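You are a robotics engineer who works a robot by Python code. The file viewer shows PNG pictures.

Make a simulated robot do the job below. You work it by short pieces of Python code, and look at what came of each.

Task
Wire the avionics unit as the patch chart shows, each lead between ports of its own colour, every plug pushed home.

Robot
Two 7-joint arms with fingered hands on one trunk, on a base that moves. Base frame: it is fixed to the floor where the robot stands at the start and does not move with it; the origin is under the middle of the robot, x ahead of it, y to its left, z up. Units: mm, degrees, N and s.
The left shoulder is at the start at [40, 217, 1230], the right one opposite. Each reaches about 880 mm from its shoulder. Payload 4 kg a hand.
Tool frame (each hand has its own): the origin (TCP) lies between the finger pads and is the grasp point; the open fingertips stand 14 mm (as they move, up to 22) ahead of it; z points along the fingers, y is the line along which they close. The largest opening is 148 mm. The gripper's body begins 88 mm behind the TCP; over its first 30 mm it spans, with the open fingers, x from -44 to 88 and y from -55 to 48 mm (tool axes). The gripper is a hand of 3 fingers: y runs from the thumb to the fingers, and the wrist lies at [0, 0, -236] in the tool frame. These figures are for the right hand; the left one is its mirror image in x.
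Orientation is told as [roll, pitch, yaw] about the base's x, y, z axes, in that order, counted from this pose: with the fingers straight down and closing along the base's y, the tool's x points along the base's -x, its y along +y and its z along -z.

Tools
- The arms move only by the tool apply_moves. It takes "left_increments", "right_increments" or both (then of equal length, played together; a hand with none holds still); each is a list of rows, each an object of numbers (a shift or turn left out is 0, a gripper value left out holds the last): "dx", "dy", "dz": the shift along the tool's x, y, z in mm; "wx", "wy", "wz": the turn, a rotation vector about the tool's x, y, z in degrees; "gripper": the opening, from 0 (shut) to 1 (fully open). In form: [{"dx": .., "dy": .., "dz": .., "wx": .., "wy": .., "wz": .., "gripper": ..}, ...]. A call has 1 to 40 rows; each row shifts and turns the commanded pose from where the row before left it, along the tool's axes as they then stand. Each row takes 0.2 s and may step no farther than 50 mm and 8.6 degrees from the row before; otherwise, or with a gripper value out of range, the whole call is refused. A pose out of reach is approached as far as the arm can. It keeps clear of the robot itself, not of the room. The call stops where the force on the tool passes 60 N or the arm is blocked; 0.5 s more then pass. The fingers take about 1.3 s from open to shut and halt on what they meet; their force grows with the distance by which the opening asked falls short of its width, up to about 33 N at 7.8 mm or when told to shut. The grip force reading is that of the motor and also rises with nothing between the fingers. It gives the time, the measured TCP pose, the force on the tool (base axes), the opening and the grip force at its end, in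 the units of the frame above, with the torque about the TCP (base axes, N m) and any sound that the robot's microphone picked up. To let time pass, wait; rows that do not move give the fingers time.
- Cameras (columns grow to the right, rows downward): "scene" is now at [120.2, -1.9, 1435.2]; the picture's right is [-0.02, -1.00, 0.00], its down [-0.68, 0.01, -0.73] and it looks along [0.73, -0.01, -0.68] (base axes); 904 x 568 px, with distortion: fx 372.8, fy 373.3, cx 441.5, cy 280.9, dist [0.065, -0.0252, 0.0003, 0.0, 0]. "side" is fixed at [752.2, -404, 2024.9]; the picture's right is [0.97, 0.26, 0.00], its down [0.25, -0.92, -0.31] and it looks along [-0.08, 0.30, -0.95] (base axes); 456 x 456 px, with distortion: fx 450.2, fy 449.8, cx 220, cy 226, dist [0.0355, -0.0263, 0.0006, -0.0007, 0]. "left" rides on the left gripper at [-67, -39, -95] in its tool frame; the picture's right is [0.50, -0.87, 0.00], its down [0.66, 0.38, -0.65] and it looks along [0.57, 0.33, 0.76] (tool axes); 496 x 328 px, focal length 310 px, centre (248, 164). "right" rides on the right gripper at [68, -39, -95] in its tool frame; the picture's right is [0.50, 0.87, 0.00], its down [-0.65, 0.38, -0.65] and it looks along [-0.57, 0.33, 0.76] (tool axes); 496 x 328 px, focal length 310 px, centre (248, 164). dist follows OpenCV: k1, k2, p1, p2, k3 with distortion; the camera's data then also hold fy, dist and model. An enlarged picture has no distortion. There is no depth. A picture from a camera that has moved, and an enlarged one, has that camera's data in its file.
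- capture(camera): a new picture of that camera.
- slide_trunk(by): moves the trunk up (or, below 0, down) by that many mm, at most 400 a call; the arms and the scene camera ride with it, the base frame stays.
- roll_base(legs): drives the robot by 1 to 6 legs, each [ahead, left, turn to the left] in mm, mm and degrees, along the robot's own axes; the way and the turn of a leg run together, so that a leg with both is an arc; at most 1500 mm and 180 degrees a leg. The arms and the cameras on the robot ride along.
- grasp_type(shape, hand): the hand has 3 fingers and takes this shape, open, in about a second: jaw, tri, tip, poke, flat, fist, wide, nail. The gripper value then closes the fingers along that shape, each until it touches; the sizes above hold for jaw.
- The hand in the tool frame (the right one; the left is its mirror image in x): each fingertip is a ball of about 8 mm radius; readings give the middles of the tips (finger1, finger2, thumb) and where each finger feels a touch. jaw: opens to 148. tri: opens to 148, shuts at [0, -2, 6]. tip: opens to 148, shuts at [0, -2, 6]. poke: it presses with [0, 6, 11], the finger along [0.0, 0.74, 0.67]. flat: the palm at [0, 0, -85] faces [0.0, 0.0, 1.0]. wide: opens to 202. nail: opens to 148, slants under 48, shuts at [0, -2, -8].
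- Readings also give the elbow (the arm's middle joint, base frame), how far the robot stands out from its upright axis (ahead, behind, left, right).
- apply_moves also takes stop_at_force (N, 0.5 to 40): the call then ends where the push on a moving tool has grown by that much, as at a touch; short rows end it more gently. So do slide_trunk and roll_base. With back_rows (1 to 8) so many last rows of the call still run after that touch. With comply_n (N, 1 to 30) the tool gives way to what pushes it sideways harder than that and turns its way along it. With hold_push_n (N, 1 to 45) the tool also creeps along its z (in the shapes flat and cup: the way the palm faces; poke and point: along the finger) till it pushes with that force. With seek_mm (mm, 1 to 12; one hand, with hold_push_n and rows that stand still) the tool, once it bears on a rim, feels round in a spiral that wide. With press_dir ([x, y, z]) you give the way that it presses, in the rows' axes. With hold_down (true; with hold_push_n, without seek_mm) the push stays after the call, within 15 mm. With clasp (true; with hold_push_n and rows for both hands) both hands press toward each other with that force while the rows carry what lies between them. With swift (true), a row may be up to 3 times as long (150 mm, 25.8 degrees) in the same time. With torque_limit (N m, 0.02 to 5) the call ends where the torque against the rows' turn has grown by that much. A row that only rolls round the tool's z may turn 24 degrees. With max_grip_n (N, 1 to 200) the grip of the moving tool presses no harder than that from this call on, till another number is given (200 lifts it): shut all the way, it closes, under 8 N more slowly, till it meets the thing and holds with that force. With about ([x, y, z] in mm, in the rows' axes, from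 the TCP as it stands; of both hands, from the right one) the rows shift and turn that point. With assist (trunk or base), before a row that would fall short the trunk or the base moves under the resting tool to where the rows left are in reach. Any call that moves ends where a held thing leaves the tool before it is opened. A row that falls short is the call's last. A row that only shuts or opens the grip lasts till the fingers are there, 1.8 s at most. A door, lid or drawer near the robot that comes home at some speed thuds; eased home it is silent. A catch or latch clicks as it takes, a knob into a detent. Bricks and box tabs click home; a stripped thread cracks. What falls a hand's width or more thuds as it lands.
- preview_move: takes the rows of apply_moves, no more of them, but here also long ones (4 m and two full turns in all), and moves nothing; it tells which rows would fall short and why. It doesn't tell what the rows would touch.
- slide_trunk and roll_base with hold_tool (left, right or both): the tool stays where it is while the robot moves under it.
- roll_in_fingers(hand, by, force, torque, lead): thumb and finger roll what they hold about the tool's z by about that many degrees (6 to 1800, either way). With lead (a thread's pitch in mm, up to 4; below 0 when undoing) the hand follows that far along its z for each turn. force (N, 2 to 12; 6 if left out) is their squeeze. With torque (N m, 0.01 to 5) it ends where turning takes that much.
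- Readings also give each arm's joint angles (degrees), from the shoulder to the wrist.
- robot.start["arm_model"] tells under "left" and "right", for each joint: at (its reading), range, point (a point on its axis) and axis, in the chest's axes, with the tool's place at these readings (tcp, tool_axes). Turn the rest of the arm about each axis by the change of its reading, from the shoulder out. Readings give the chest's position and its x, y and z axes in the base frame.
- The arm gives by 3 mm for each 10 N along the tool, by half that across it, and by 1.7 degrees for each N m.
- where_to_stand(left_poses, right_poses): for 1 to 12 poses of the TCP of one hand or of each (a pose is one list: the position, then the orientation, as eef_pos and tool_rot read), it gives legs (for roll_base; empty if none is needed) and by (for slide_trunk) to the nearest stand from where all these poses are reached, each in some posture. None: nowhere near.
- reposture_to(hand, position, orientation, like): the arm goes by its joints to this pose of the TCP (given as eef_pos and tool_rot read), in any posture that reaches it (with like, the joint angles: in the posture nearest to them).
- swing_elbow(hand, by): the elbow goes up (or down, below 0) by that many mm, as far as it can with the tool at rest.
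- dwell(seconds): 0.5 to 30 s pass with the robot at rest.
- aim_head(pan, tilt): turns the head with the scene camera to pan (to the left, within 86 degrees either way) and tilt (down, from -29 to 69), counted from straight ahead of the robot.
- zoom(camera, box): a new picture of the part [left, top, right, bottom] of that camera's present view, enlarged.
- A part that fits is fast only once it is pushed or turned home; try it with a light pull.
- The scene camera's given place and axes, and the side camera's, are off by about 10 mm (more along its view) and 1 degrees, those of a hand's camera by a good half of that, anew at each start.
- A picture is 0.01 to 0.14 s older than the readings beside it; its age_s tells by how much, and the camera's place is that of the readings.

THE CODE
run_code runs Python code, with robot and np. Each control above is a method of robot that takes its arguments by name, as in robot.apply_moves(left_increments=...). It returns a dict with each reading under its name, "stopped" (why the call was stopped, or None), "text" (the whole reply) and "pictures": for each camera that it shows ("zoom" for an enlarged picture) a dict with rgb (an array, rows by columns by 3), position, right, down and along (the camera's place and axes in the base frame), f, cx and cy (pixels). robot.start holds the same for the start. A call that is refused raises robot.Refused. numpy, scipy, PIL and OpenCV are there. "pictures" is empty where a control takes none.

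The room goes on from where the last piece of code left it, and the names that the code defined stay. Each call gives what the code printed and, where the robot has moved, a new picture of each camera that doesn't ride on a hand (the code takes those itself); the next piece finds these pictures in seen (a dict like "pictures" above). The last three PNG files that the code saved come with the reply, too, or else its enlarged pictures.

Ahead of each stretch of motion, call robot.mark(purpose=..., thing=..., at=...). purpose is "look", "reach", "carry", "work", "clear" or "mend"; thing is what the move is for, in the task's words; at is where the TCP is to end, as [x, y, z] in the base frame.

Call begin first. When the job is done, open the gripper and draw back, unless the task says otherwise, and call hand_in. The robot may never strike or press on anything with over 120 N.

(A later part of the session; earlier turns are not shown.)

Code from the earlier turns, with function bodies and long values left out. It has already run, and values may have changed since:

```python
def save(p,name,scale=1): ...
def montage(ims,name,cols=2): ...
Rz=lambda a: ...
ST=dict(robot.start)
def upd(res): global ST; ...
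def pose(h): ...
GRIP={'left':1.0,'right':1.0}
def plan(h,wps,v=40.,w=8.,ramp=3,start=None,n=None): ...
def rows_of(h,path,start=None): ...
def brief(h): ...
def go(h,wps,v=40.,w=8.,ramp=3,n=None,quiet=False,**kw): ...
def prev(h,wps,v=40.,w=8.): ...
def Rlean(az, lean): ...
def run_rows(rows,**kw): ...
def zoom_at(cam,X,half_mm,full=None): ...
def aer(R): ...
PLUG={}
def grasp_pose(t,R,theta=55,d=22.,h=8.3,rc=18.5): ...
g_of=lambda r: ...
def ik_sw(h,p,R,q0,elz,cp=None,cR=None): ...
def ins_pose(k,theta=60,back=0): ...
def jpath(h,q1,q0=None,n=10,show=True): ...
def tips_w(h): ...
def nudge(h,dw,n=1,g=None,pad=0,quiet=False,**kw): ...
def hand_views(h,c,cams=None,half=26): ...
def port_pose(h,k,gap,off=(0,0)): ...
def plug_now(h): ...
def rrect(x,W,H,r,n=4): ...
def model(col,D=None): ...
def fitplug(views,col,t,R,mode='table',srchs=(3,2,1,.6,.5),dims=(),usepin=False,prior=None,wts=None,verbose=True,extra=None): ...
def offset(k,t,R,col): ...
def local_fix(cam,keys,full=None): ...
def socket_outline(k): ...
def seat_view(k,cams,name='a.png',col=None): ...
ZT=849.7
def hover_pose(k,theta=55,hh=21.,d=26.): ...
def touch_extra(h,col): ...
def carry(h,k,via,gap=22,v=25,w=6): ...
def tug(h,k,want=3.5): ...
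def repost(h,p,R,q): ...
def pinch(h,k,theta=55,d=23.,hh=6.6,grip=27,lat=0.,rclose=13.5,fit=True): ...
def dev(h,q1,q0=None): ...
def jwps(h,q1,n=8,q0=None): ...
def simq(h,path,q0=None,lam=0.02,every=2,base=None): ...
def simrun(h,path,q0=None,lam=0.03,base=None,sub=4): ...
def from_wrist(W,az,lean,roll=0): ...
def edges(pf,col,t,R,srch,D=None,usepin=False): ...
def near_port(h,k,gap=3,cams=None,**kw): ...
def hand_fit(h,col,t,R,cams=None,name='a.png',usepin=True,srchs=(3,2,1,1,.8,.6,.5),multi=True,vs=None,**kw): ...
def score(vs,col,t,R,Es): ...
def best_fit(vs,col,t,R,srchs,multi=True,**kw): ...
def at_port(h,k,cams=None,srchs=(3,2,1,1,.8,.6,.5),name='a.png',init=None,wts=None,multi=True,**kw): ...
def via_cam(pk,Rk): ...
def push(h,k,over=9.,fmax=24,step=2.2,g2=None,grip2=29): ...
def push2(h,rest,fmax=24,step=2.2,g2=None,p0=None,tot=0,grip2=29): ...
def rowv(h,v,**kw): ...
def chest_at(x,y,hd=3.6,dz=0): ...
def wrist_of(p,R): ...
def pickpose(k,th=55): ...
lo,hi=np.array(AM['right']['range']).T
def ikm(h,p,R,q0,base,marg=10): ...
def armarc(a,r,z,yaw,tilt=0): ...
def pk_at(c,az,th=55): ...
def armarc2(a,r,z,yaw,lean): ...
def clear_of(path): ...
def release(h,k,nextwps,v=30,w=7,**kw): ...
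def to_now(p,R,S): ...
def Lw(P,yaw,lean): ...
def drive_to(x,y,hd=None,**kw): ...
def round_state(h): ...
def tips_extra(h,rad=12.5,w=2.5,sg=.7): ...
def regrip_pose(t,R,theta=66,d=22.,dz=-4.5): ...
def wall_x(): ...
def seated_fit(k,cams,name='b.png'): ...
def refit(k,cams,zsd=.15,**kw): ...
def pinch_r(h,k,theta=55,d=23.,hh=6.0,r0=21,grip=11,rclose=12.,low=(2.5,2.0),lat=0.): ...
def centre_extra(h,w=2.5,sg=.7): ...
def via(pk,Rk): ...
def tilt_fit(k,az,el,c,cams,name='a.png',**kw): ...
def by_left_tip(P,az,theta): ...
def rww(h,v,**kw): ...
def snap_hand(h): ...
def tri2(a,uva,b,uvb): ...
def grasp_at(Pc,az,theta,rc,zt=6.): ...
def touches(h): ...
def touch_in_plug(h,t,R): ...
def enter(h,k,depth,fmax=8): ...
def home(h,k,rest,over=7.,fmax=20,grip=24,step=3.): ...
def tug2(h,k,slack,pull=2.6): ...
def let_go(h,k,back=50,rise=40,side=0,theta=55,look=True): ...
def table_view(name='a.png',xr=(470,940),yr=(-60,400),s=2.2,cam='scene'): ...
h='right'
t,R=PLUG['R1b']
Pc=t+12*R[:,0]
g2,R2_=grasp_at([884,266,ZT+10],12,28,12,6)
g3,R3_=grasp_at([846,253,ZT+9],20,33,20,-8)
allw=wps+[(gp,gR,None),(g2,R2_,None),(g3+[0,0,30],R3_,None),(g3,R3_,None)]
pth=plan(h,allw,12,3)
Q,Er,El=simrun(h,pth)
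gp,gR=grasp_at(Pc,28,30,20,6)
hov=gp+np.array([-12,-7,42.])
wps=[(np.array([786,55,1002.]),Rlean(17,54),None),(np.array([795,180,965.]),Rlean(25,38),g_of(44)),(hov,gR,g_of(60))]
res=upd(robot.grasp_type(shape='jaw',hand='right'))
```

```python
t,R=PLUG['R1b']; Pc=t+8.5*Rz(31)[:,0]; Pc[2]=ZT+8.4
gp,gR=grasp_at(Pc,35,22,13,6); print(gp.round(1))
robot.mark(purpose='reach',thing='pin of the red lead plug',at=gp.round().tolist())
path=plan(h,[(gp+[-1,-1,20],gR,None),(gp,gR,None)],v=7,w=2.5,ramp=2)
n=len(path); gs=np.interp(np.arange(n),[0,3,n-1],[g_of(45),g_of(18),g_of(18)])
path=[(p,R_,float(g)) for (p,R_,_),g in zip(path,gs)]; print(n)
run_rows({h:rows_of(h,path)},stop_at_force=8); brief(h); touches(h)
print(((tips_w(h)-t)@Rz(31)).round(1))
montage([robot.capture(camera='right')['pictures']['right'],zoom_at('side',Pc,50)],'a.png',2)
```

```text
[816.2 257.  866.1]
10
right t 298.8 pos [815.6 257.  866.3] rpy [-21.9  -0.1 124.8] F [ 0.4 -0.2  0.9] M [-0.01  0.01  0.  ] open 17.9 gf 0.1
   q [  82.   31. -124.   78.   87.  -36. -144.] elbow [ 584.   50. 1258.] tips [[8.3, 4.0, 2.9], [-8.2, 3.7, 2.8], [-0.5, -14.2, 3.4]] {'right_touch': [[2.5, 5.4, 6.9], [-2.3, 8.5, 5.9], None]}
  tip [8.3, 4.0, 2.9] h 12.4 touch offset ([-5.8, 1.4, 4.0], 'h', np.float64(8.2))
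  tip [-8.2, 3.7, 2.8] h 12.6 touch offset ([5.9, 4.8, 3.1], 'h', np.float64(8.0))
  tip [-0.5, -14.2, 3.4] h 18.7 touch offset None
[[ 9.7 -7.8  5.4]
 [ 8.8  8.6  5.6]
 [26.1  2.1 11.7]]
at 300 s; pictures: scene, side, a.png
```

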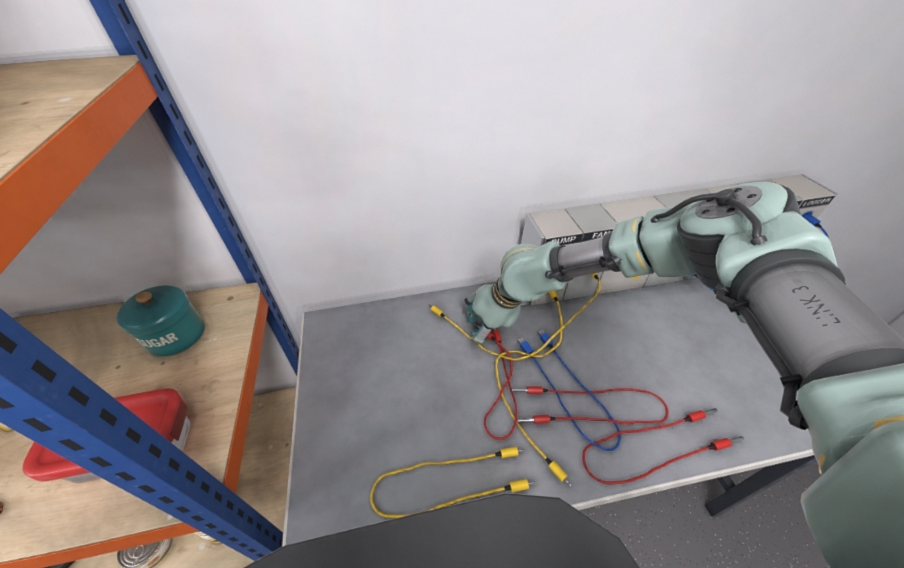

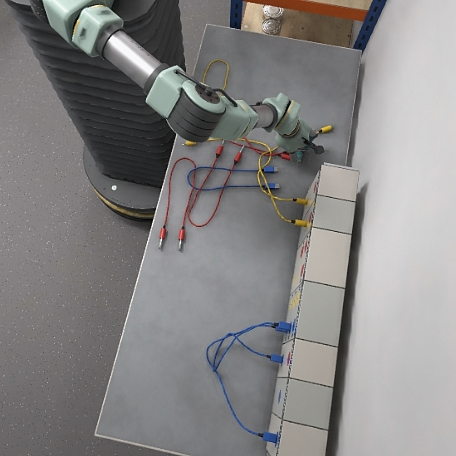

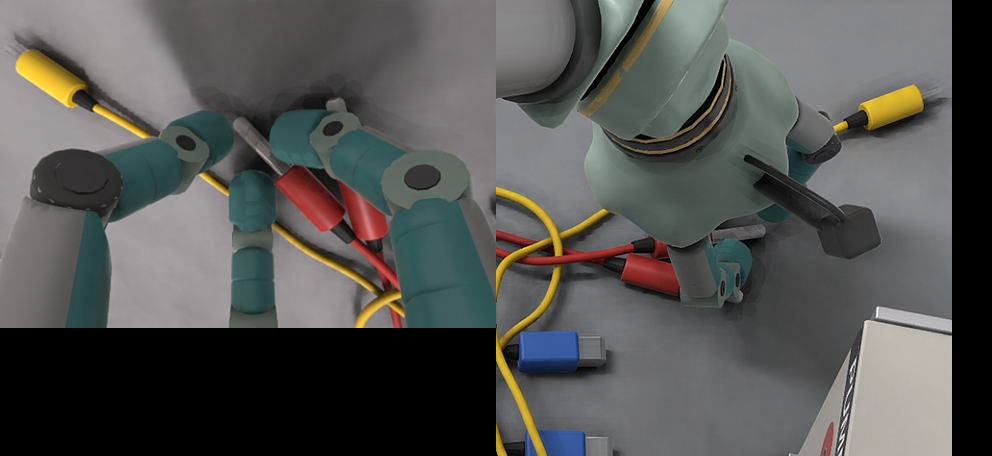

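```python
r_=robot.capture(camera='right'); print(r_['text'][:1500]); print([k for k in r_])
```

```text
taken
['stopped', 'text', 'taken', 'pictures']
at 300 s; pictures: none, as the robot has not moved
```

```python
robot.mark(purpose='reach',thing='pin of the red lead plug',at=gp.round().tolist())
run_rows({h:[dict(dx=0.,gripper=g_of(14)),dict(dx=0.,gripper=g_of(9)),dict(dx=0.)]},max_grip_n=9); brief(h); touches(h)
print(((tips_w(h)-t)@Rz(31)).round(1))
montage([zoom_at('right',Pc,35),zoom_at('side',Pc,50)],'a.png',2)
```

```text
right t 306.1 pos [815.6 256.8 866.3] rpy [-21.9  -0.1 124.8] F [0.2 0.1 0.3] M [-0.01  0.05 -0.01] open 14.5 gf 9.0
   q [  82.   31. -124.   78.   87.  -36. -144.] elbow [ 584.   50. 1258.] tips [[7.7, 2.8, 1.1], [-7.8, 3.3, 1.5], [0.7, -8.5, 3.6]] {'right_touch': [[3.1, 3.5, 7.0], [-2.3, 4.1, 6.6], None]}
  tip [7.7, 2.8, 1.1] h 14.5 touch offset ([-4.6, 0.7, 5.9], 'h', np.float64(8.8))
  tip [-7.8, 3.3, 1.5] h 14.0 touch offset ([5.5, 0.8, 5.1], 'h', np.float64(9.0))
  tip [0.7, -8.5, 3.6] h 16.4 touch offset None
[[10.  -7.4  7.5]
 [ 8.7  8.1  7. ]
 [20.9  0.3  9.4]]
at 308 s; pictures: scene, side, a.png
```

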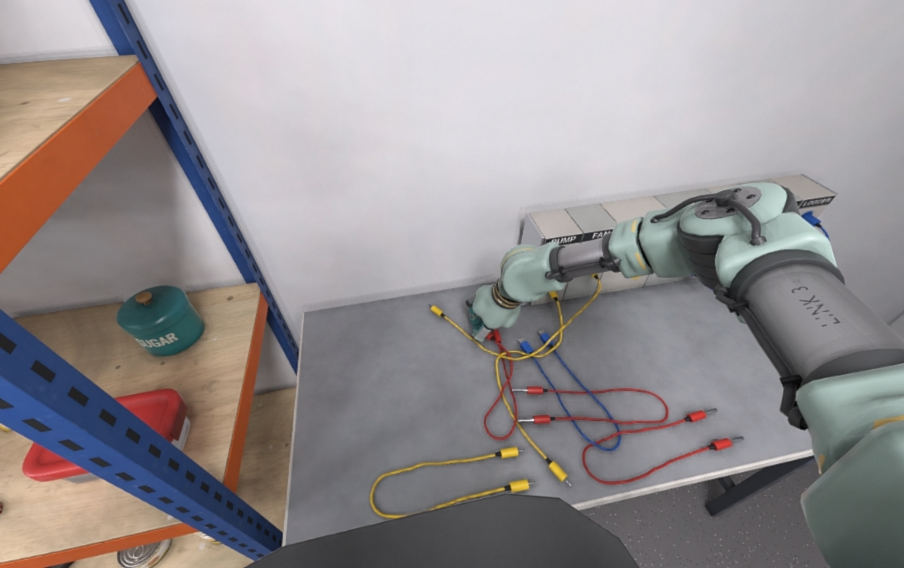

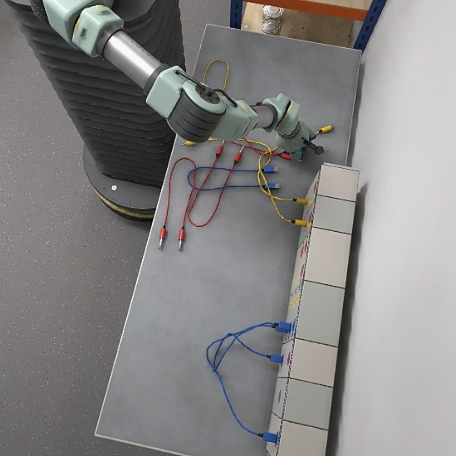

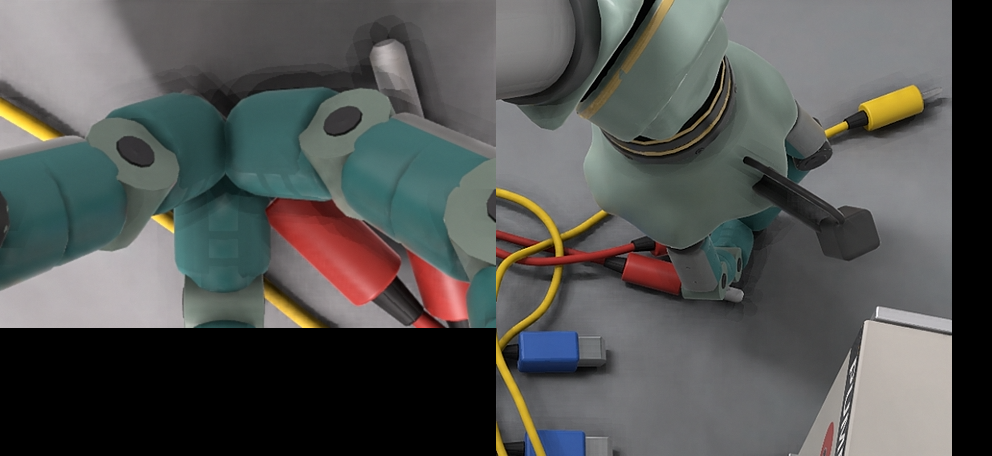

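```python
robot.mark(purpose='work',thing='slide the red lead plug off the other one',at=[884,266,863])
nudge(h,[0,0,-3.],n=2,pad=3,stop_at_force=4); touches(h); print(ST.get('right_mean force'))
montage([zoom_at('right',Pc,35),zoom_at('side',Pc,50)],'a.png',2)
```

```text
right t 309.8 pos [816.6 256.3 865.3] rpy [-22.   -0.2 124.8] F [-0.2 -1.3  3.3] M [0. 0. 0.] open 14.2 gf 9.0
   q [  82.   31. -124.   78.   87.  -36. -144.] elbow [ 585.   51. 1260.] tips [[7.7, 2.8, 1.1], [-7.8, 3.3, 1.5], [0.7, -8.5, 3.6]] {'right_touch': [[1.6, 3.0, 5.9], [-2.3, 3.8, 6.1], None]}
  tip [7.7, 2.8, 1.1] h 13.5 touch offset ([-6.1, 0.2, 4.8], 'h', np.float64(9.0))
  tip [-7.8, 3.3, 1.5] h 13.0 touch offset ([5.5, 0.5, 4.6], 'h', np.float64(8.5))
  tip [0.7, -8.5, 3.6] h 15.4 touch offset None
[-0.64, -0.07, 3.16]
at 312 s; pictures: scene, side, a.png
```

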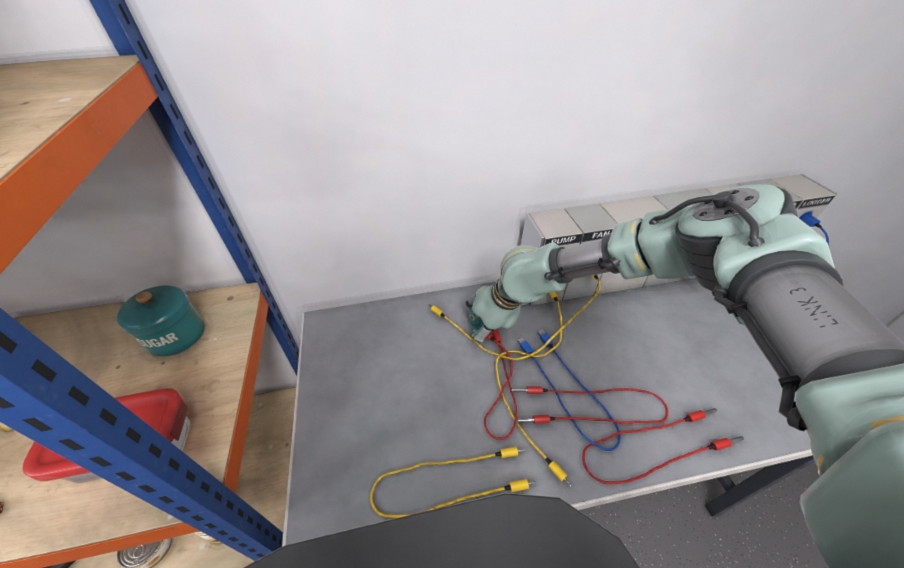

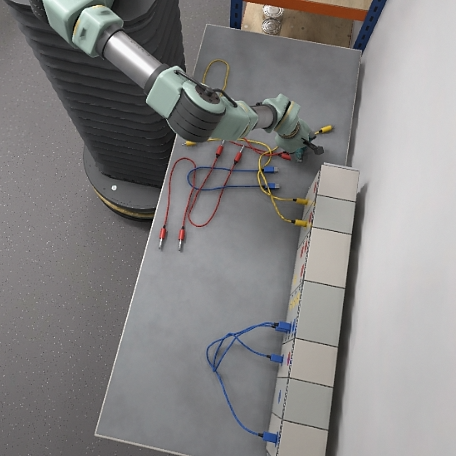

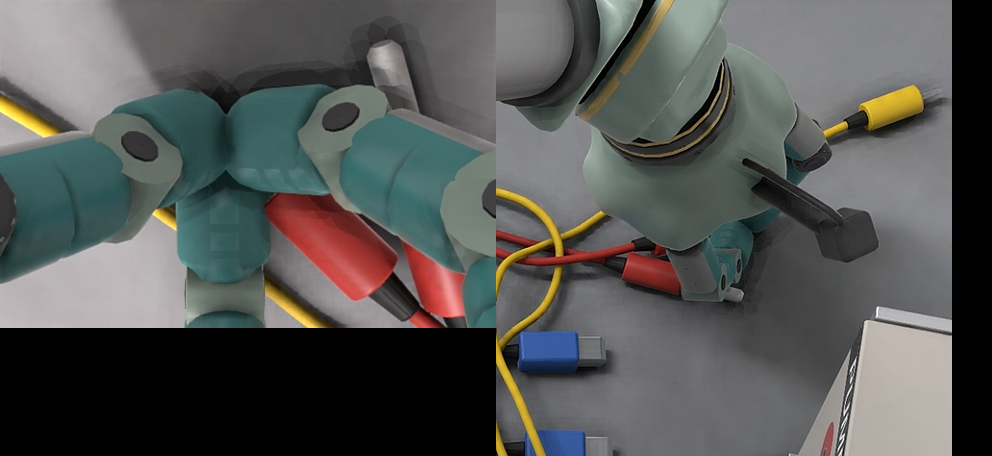

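```python
p,R=pose(h); Pn=tips_w(h)[:2].mean(0); print(Pn.round(1))
def about(Pn,p,R,Pto,daz): 
    Q=Rz(daz); return np.array(Pto,float)+Q@(p-Pn),Q@R
w1=about(Pn,p,R,[840,262,Pn[2]-.2],-8); w2=about(Pn,p,R,[883,268,Pn[2]-.2],-18)
go(h,[w1+(None,),w2+(None,)],v=9,w=3,ramp=2); touches(h)
montage([robot.capture(camera='right')['pictures']['right'],zoom_at('side',[840,255,857],80)],'a.png',2)
```

```text
[814.6 255.  863. ]
right t 316.1 pos [884.2 267.8 865.2] rpy [-21.8  -0.2 107.2] F [-1.3  0.4  3.5] M [-0.01 -0.02 -0.02] open 11.1 gf 8.7
   q [  79.   20. -120.   57.   97.  -42. -137.] elbow [ 604.  116. 1237.] tips [[6.9, 3.1, 2.5], [-7.8, 3.3, 2.8], [0.0, -8.1, 3.2]] {'right_touch': [[3.9, 2.4, 6.5], [-3.1, 3.6, 6.6], None]}
  tip [6.9, 3.1, 2.5] h 12.0 touch offset ([-3.0, -0.7, 4.0], 'h', np.float64(8.6))
  tip [-7.8, 3.3, 2.8] h 11.7 touch offset ([4.7, 0.3, 3.8], 'h', np.float64(8.0))
  tip [0.0, -8.1, 3.2] h 15.5 touch offset None
at 316 s; pictures: scene, side, a.png
```

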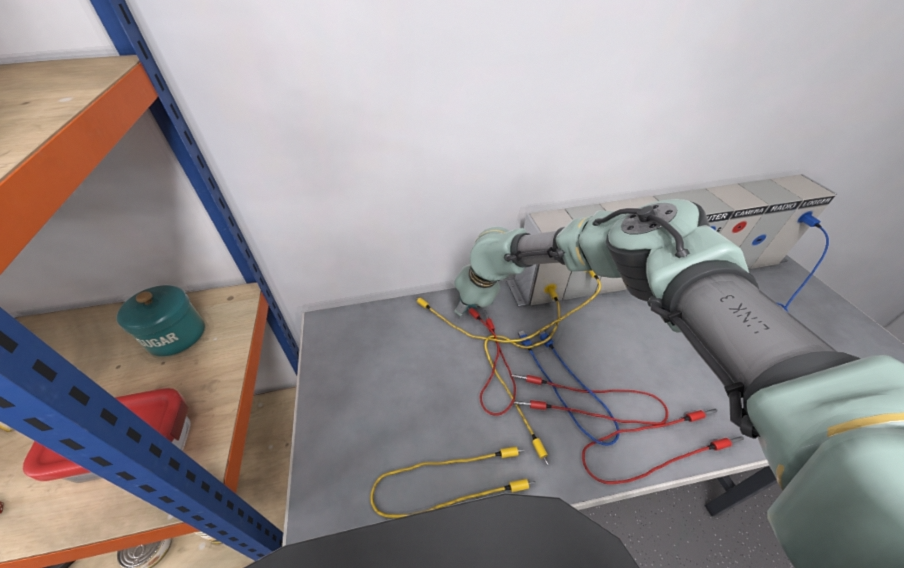

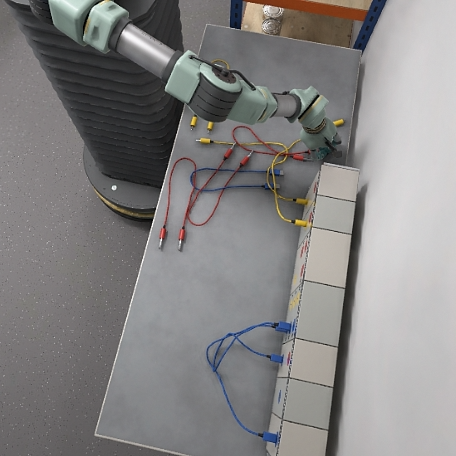

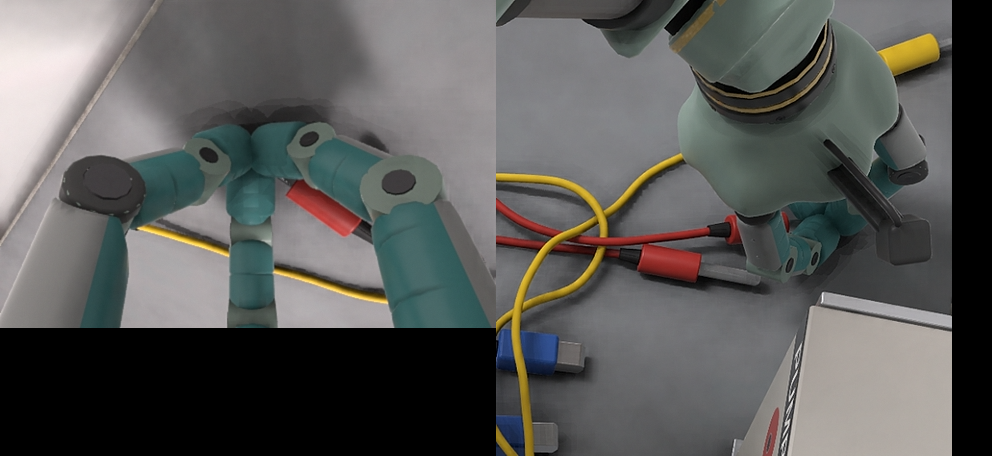

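```python
table_view('a.png',xr=(470,940),yr=(-60,420),s=2.1,cam='scene')
table_view('b.png',xr=(470,940),yr=(-60,420),s=2.1,cam='side')
```

```text
at 316 s; pictures: a.png, b.png
```

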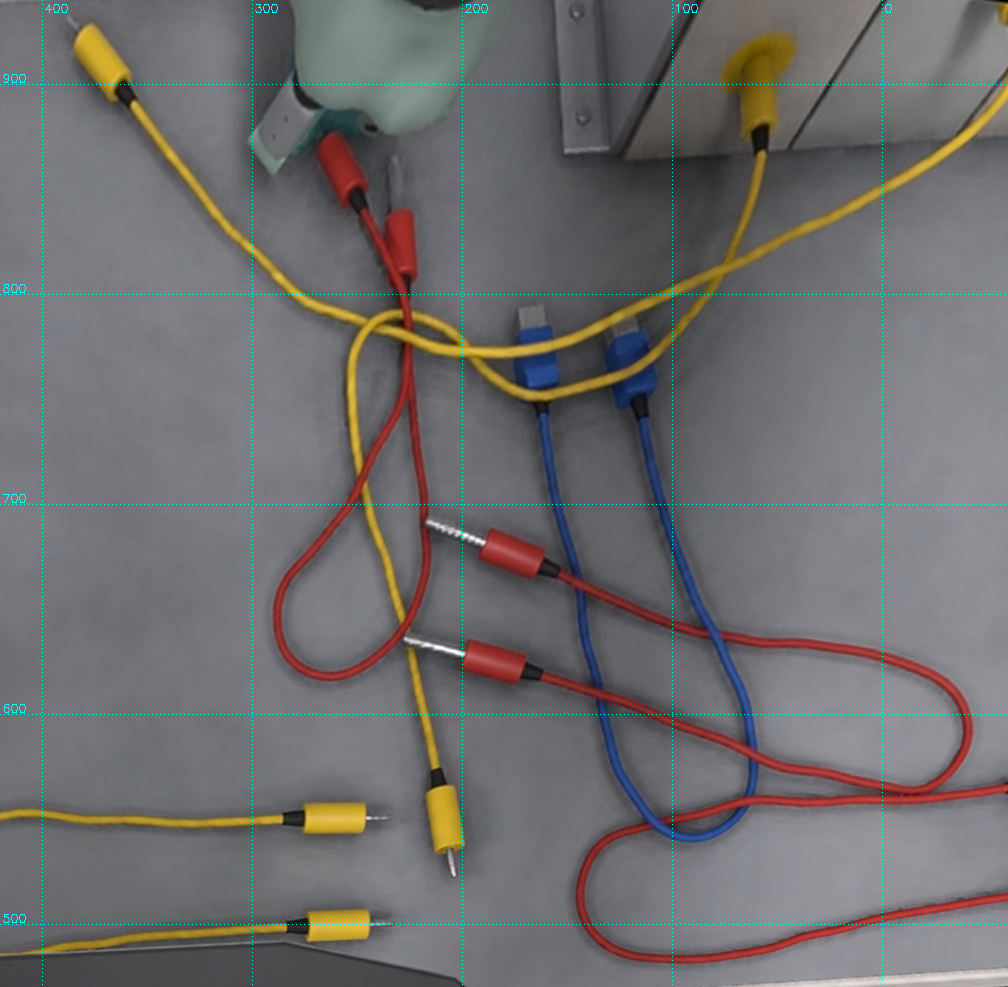

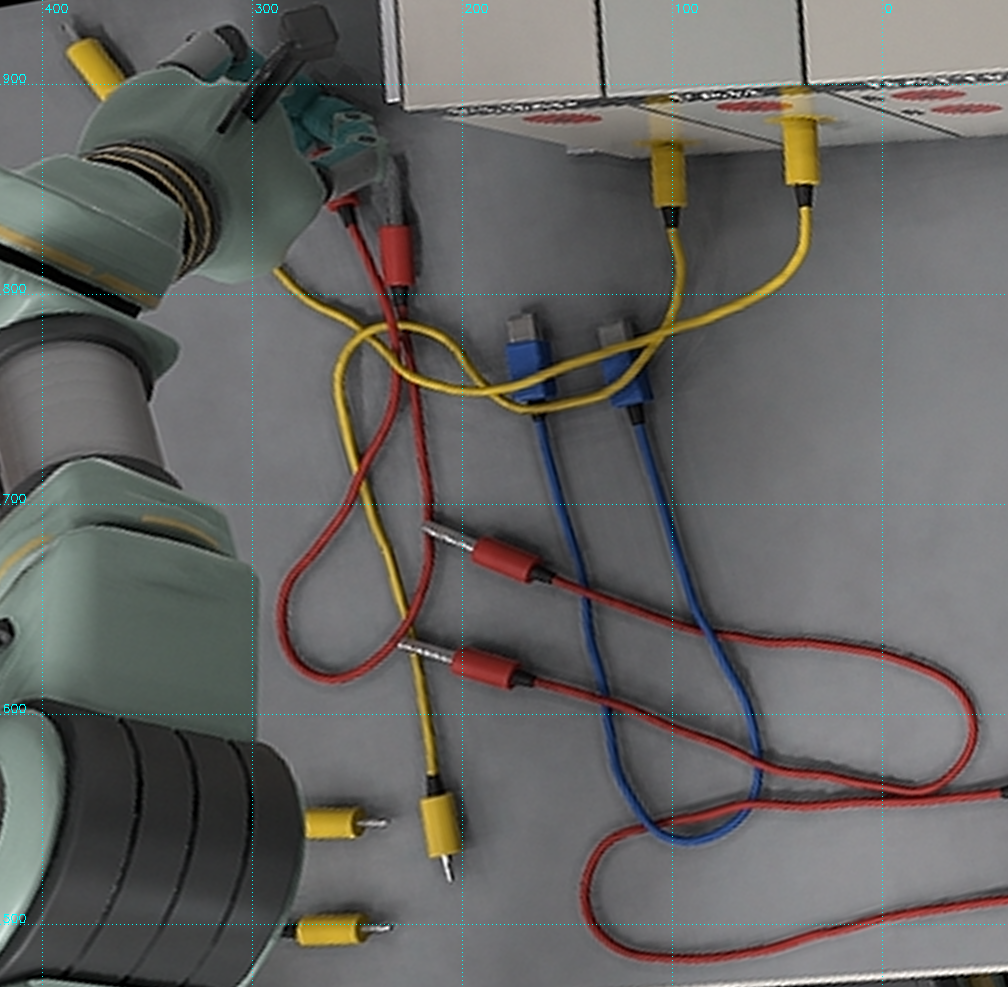

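```python
ta,Ra=tilt_fit('R1a',3,0,[820.5,230,857],('side','scene'),name='a.png')
tb,Rb=tilt_fit('R1b',24,-8,[860,257,859],('right','scene'),name='b.png')
print(tips_w(h).round(1))
a=zoom_at('scene',[820,235,860],45); b=zoom_at('side',[820,235,860],70); montage([a,b],'c.png',2)
```

```text
fit t [833.58 230.66 856.92] az/el/roll [ 3.72  0.42 -0.  ] n [(97, 79, 13), (107, 69, 19)] rms 0.3 sd [0.12 0.04 0.08 0.01 0.25 0.13] {}
fit t [866.87 263.08 856.84] az/el/roll [23.57 -8.02 -0.06] n [(88, 9, 12), (101, 17, 32)] rms 0.37 sd [0.05 0.03 0.05 0.01 0.23 0.17] {}
[[884.4 260.6 861.7]
 [880.  274.7 861.4]
 [892.5 270.4 865.2]]
at 316 s; pictures: a.png, b.png, c.png
```

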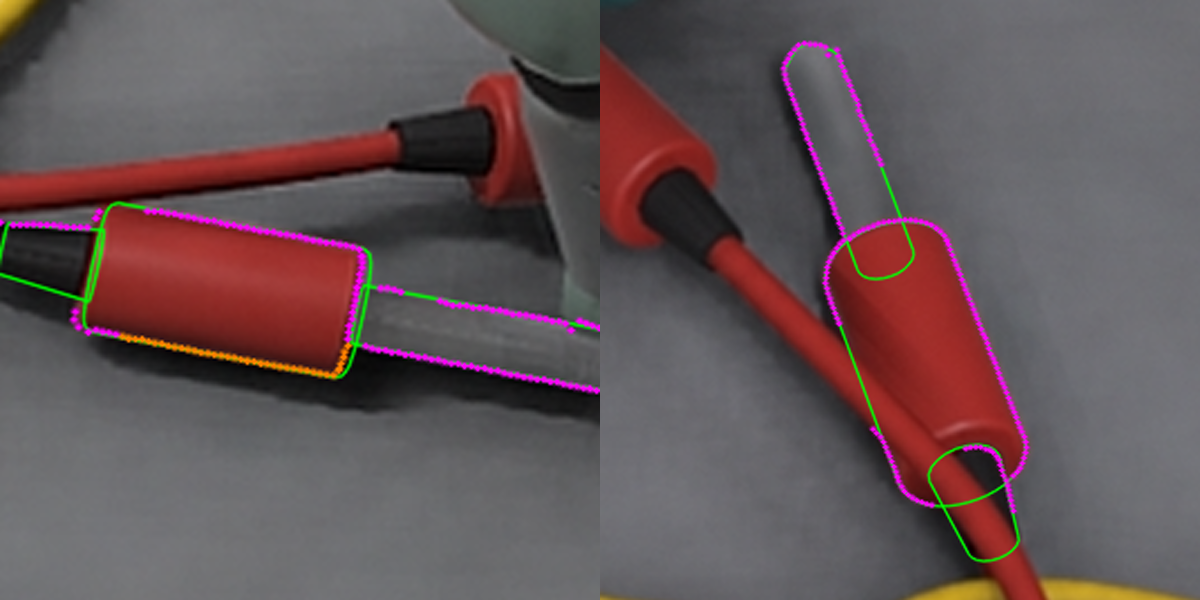

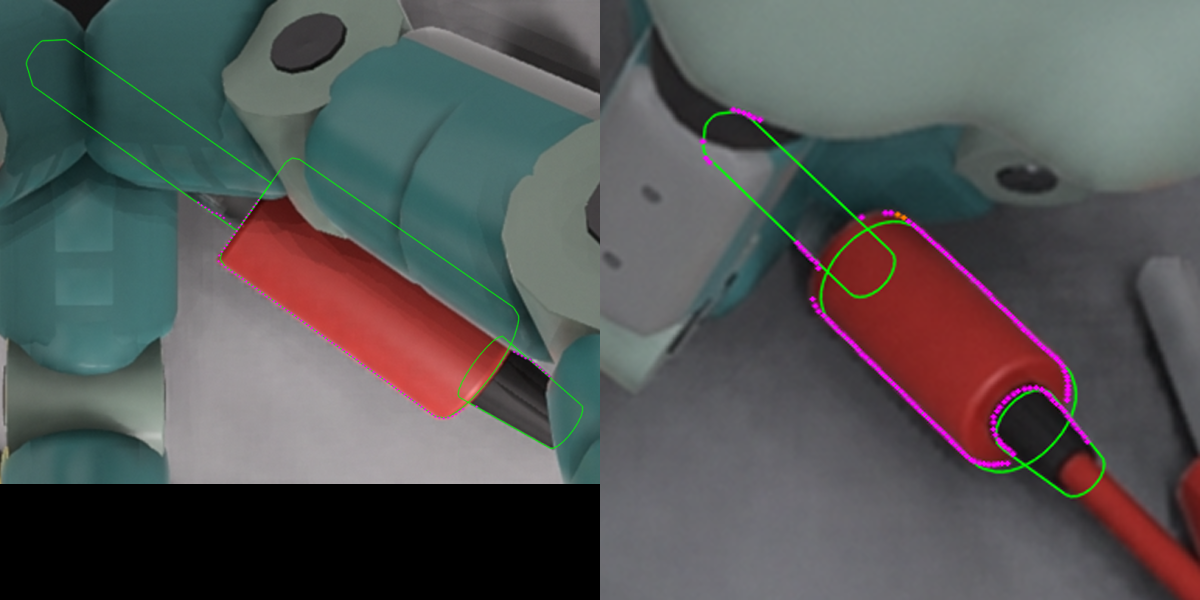

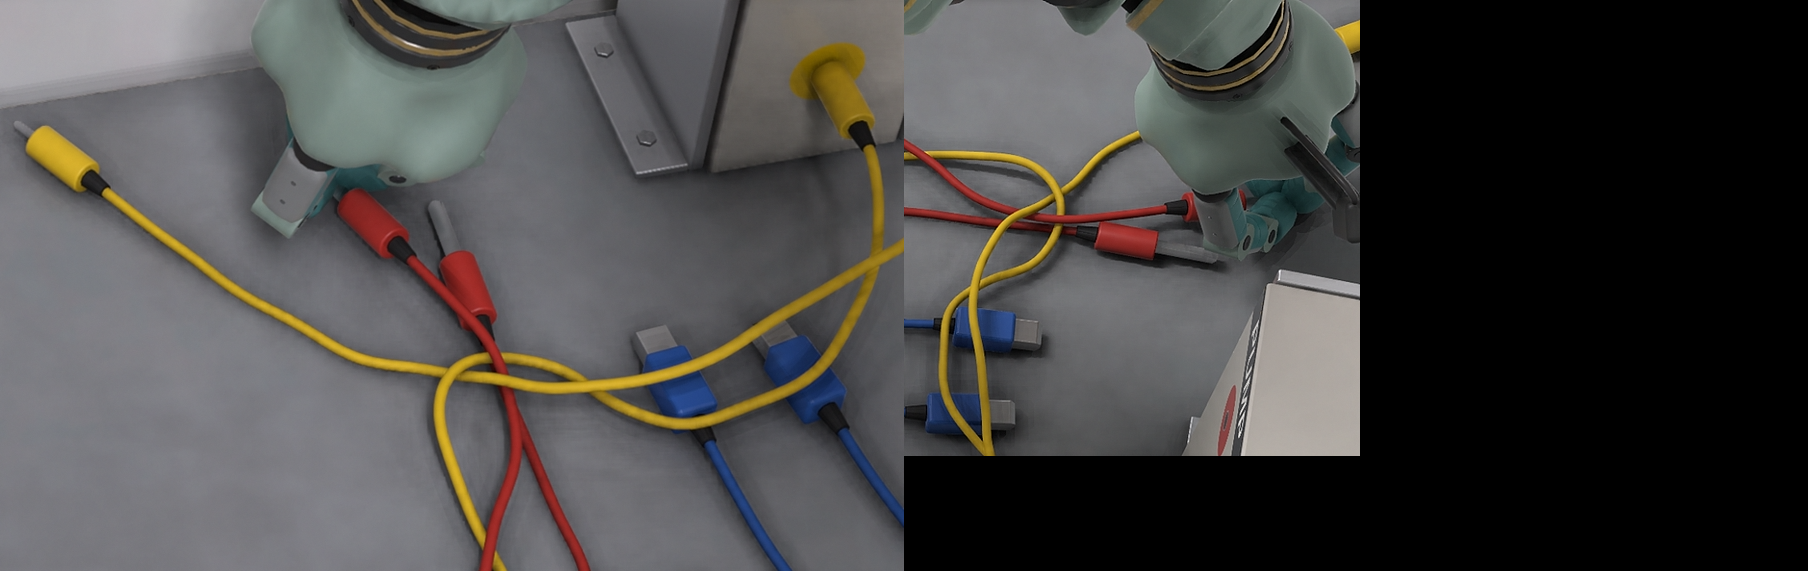

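```python
p,R=pose(h); Pn=tips_w(h)[:2].mean(0)
robot.mark(purpose='mend',thing='push the second red plug aside',at=[838,182,865])
piv=np.array([797,228.,0]); arc=lambda a,z:piv+60*Rz(a)[:,0]+[0,0,ZT+z]
W=[about(Pn,p,R,[880,263,ZT+21],-1),about(Pn,p,R,arc(6,22),-9),about(Pn,p,R,arc(4,13.3),-11)]
go(h,[w+(None,) for w in W],v=10,w=3,ramp=2,stop_at_force=5); touches(h)
print(tips_w(h).round(1))
montage([robot.capture(camera='right')['pictures']['right'],zoom_at('side',[840,235,857],60)],'a.png',2)
```

```text
STOP: stopped in row 3 (right hand): the held thing left the tool; the commanded pose is now the measured one ['stopped in row 3 (right hand): the held thing left the tool; the commanded pose is now the measured one']
right t 317.2 pos [884.1 268.9 867.3] rpy [-21.8   0.1 106.6] F [ 0.6 -0.1  0.9] M [0.   0.02 0.03] open 9.5 gf 9.4
   q [  79.   20. -120.   58.   96.  -42. -134.] elbow [ 600.  114. 1238.] tips [[6.9, 3.1, 2.5], [-7.3, 4.5, 3.9], [0.2, -7.1, 4.5]] {'right_touch': [None, [-2.6, 4.0, 7.7], None]}
  tip [6.9, 3.1, 2.5] h 14.1 touch offset None
  tip [-7.3, 4.5, 3.9] h 12.3 touch offset ([4.7, -0.5, 3.8], 'h', np.float64(9.0))
  tip [0.2, -7.1, 4.5] h 16.1 touch offset None
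[[884.2 261.7 863.8]
 [879.4 275.1 862. ]
 [892.1 271.1 865.8]]
at 319 s; pictures: scene, side, a.png
```

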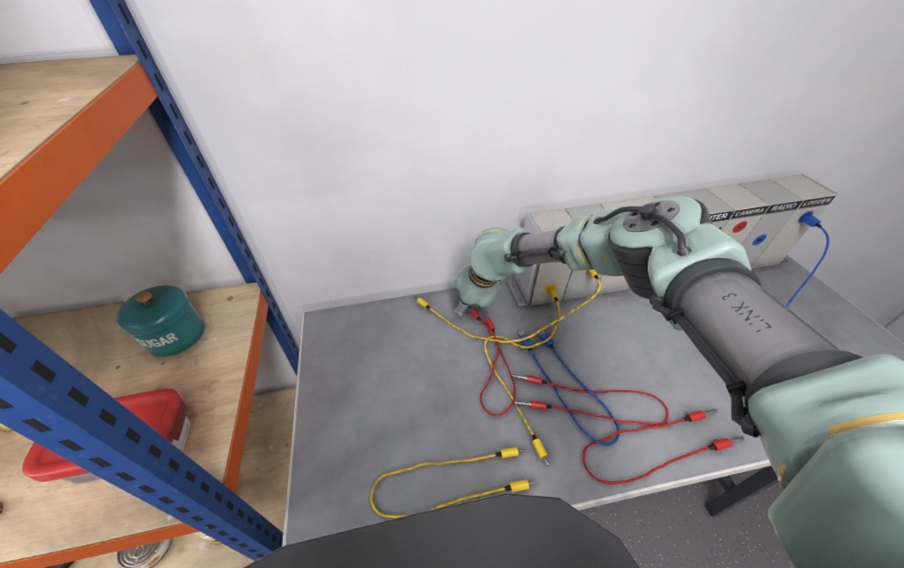

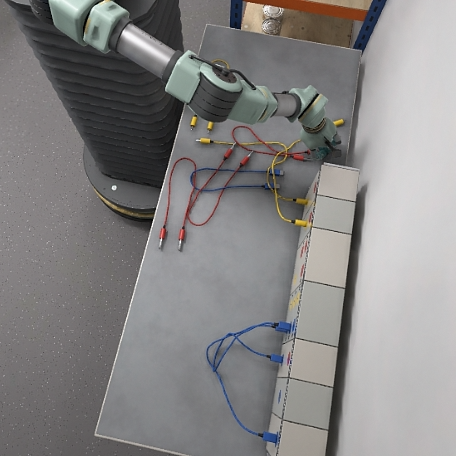

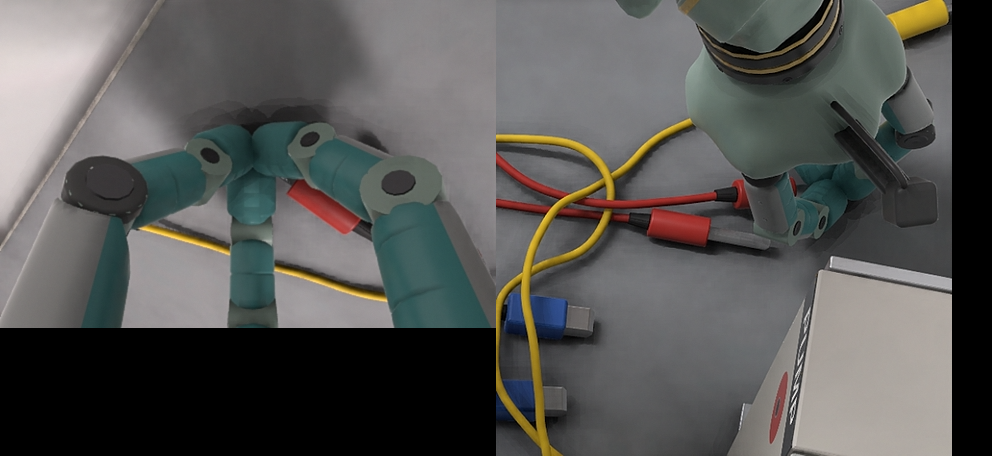

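```python
p,R=pose(h); Pn=p+R@np.array([0,5,6.]); print(Pn.round(1))
W=[about(Pn,p,R,[879,262,ZT+22],-1),about(Pn,p,R,arc(6,23),-9),about(Pn,p,R,arc(4,14),-11)]
GRIP[h]=g_of(10.5)
go(h,[w+(None,) for w in W],v=10,w=3,ramp=2); touches(h)
print(tips_w(h).round(1))
montage([robot.capture(camera='right')['pictures']['right'],zoom_at('side',[840,235,857],60)],'a.png',2)
```

```text
[881.8 268.2 859.9]
right t 322.9 pos [858.4 231.  869. ] rpy [-21.9   0.   95.5] F [0.  0.1 0. ] M [-0.03  0.01  0.  ] open 9.2 gf 9.1
   q [  81.   26. -121.   70.   83.  -46. -110.] elbow [ 594.   73. 1252.] tips [[6.9, 3.1, 2.5], [-7.3, 4.5, 3.9], [0.5, -7.4, 3.7]] {'right_touch': [None, [-2.5, 3.1, 8.6], None]}
  tip [6.9, 3.1, 2.5] h 15.8 touch offset None
  tip [-7.3, 4.5, 3.9] h 14.0 touch offset ([4.8, -1.4, 4.7], 'h', np.float64(10.2))
  tip [0.5, -7.4, 3.7] h 18.6 touch offset None
[[857.1 223.9 865.5]
 [855.  238.  863.7]
 [866.7 231.3 868.3]]
at 324 s; pictures: scene, side, a.png
```

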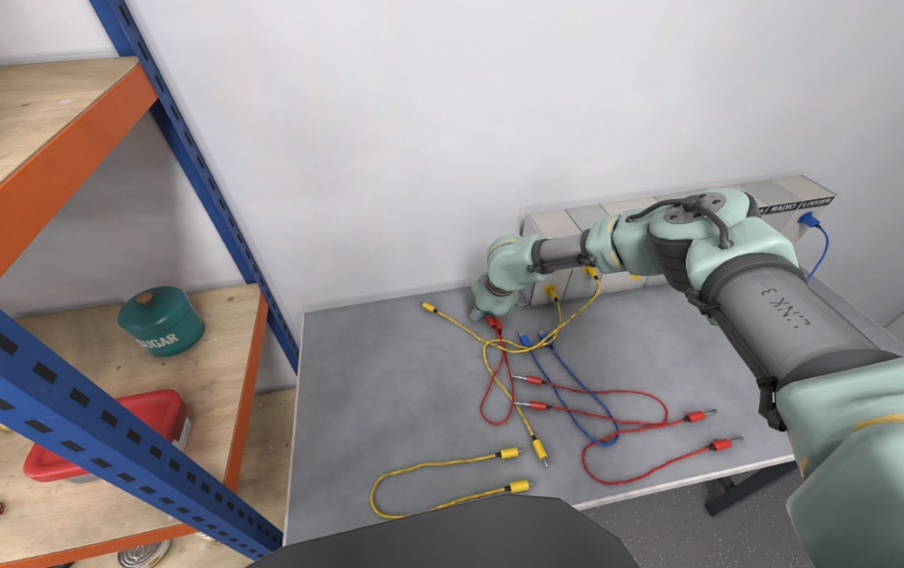

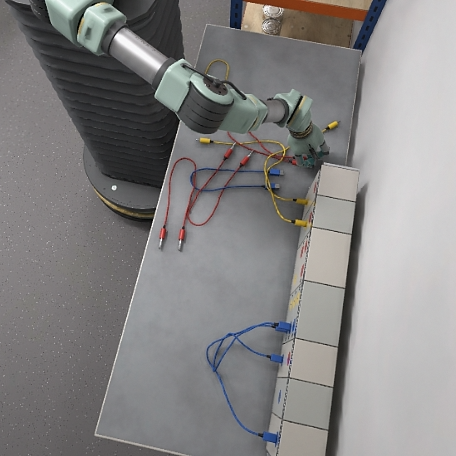

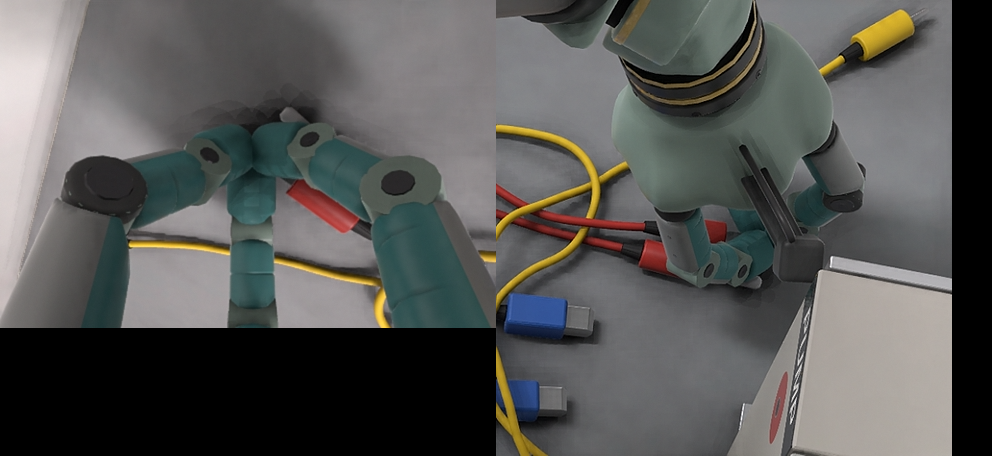

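```python
a=zoom_at('scene',[820,225,860],50); b=zoom_at('side',[820,225,860],60); montage([a,b],'a.png',2)
save(zoom_at('right',[845,228,860],40),'b.png',2)
table_view('c.png',xr=(470,940),yr=(-60,420),s=2.1,cam='scene')
```

```text
at 324 s; pictures: a.png, b.png, c.png
```

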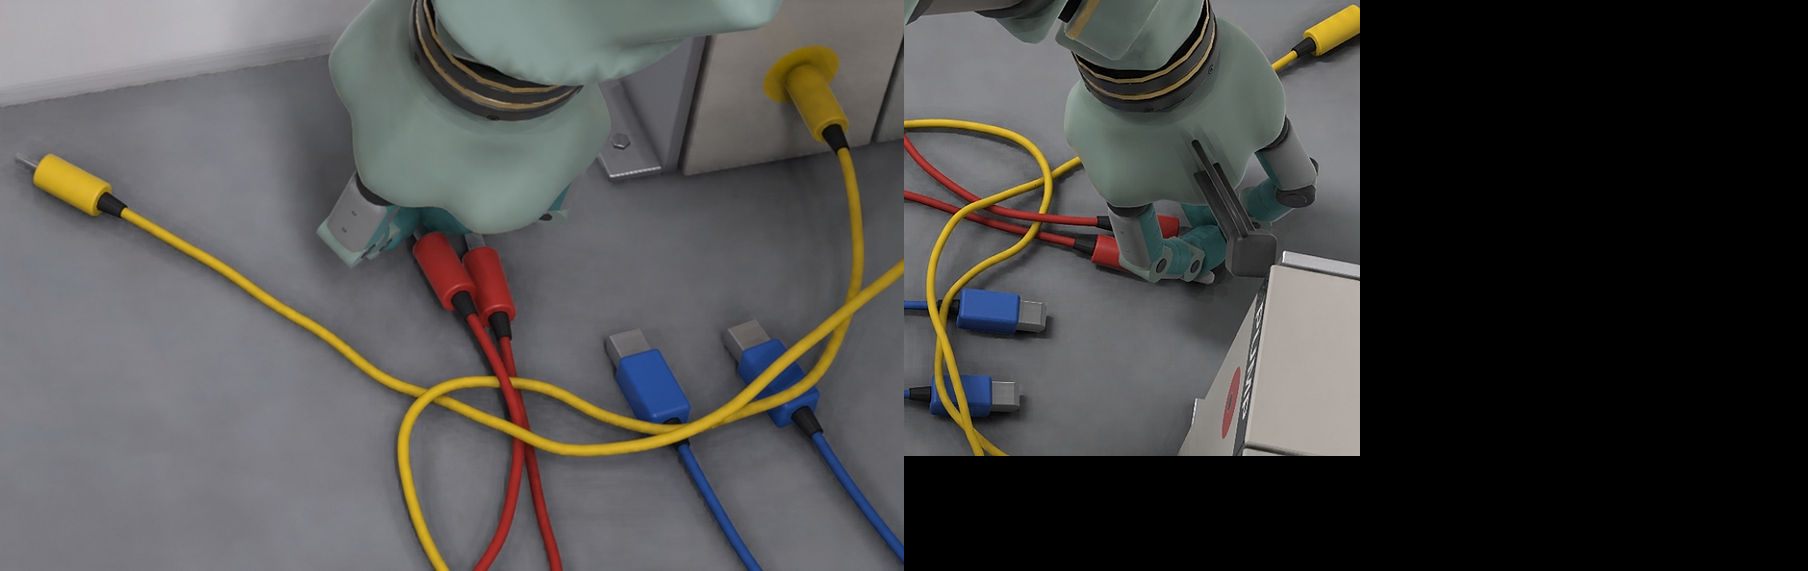

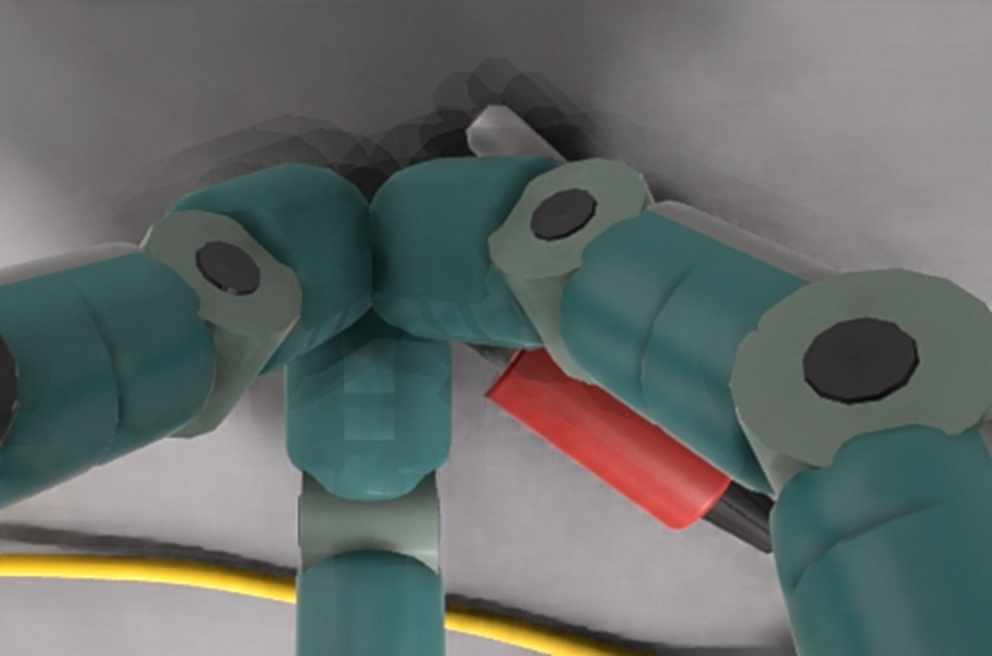

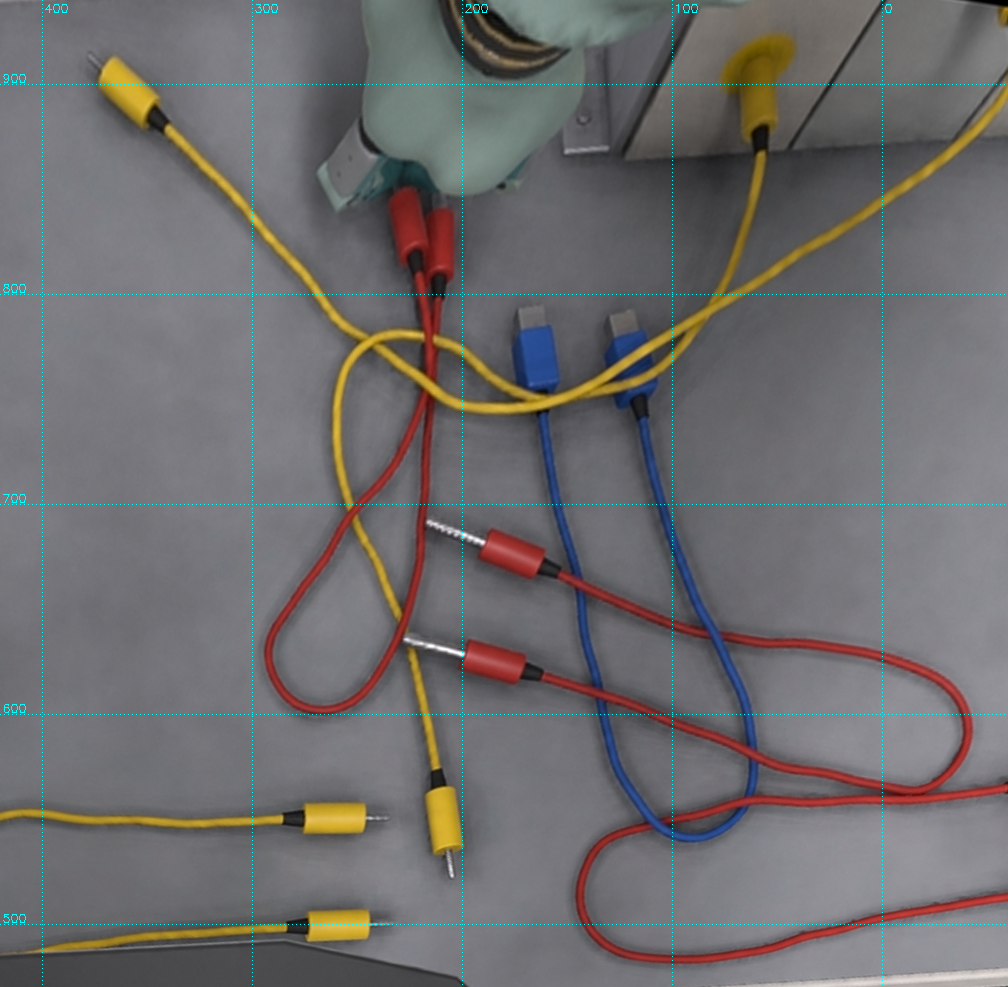

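```python
p,R=pose(h); Pn=tips_w(h)[:2].mean(0); print(Pn.round(1)); GRIP[h]=g_of(9)
robot.mark(purpose='mend',thing='separate the two red plugs',at=[886,272,867])
W=[about(Pn,p,R,[855,212,Pn[2]-2],-6),about(Pn,p,R,[866,240,Pn[2]-1],3),about(Pn,p,R,[881,270,Pn[2]-2.2],12)]
go(h,[w+(None,) for w in W],v=10,w=3,ramp=2); touches(h)
table_view('c.png',xr=(640,940),yr=(40,420),s=2.6,cam='scene')
montage([robot.capture(camera='right')['pictures']['right'],zoom_at('side',[840,235,857],60)],'a.png',2)
```

```text
[856.1 231.  864.6]
right t 326.2 pos [882.6 270.5 867.4] rpy [-22.    0.  107.6] F [-0.6  0.  -0.6] M [0.05 0.03 0.03] open 8.9 gf 9.2
   q [  77.   21. -116.   58.   93.  -45. -135.] elbow [ 602.  107. 1230.] tips [[6.9, 3.1, 2.5], [-7.3, 4.5, 3.9], [0.5, -7.4, 3.7]] {'right_touch': [None, [-2.7, 4.0, 8.2], None]}
  tip [6.9, 3.1, 2.5] h 14.2 touch offset None
  tip [-7.3, 4.5, 3.9] h 12.4 touch offset ([4.6, -0.5, 4.3], 'h', np.float64(8.6))
  tip [0.5, -7.4, 3.7] h 17.0 touch offset None
at 330 s; pictures: scene, side, c.png, a.png
```

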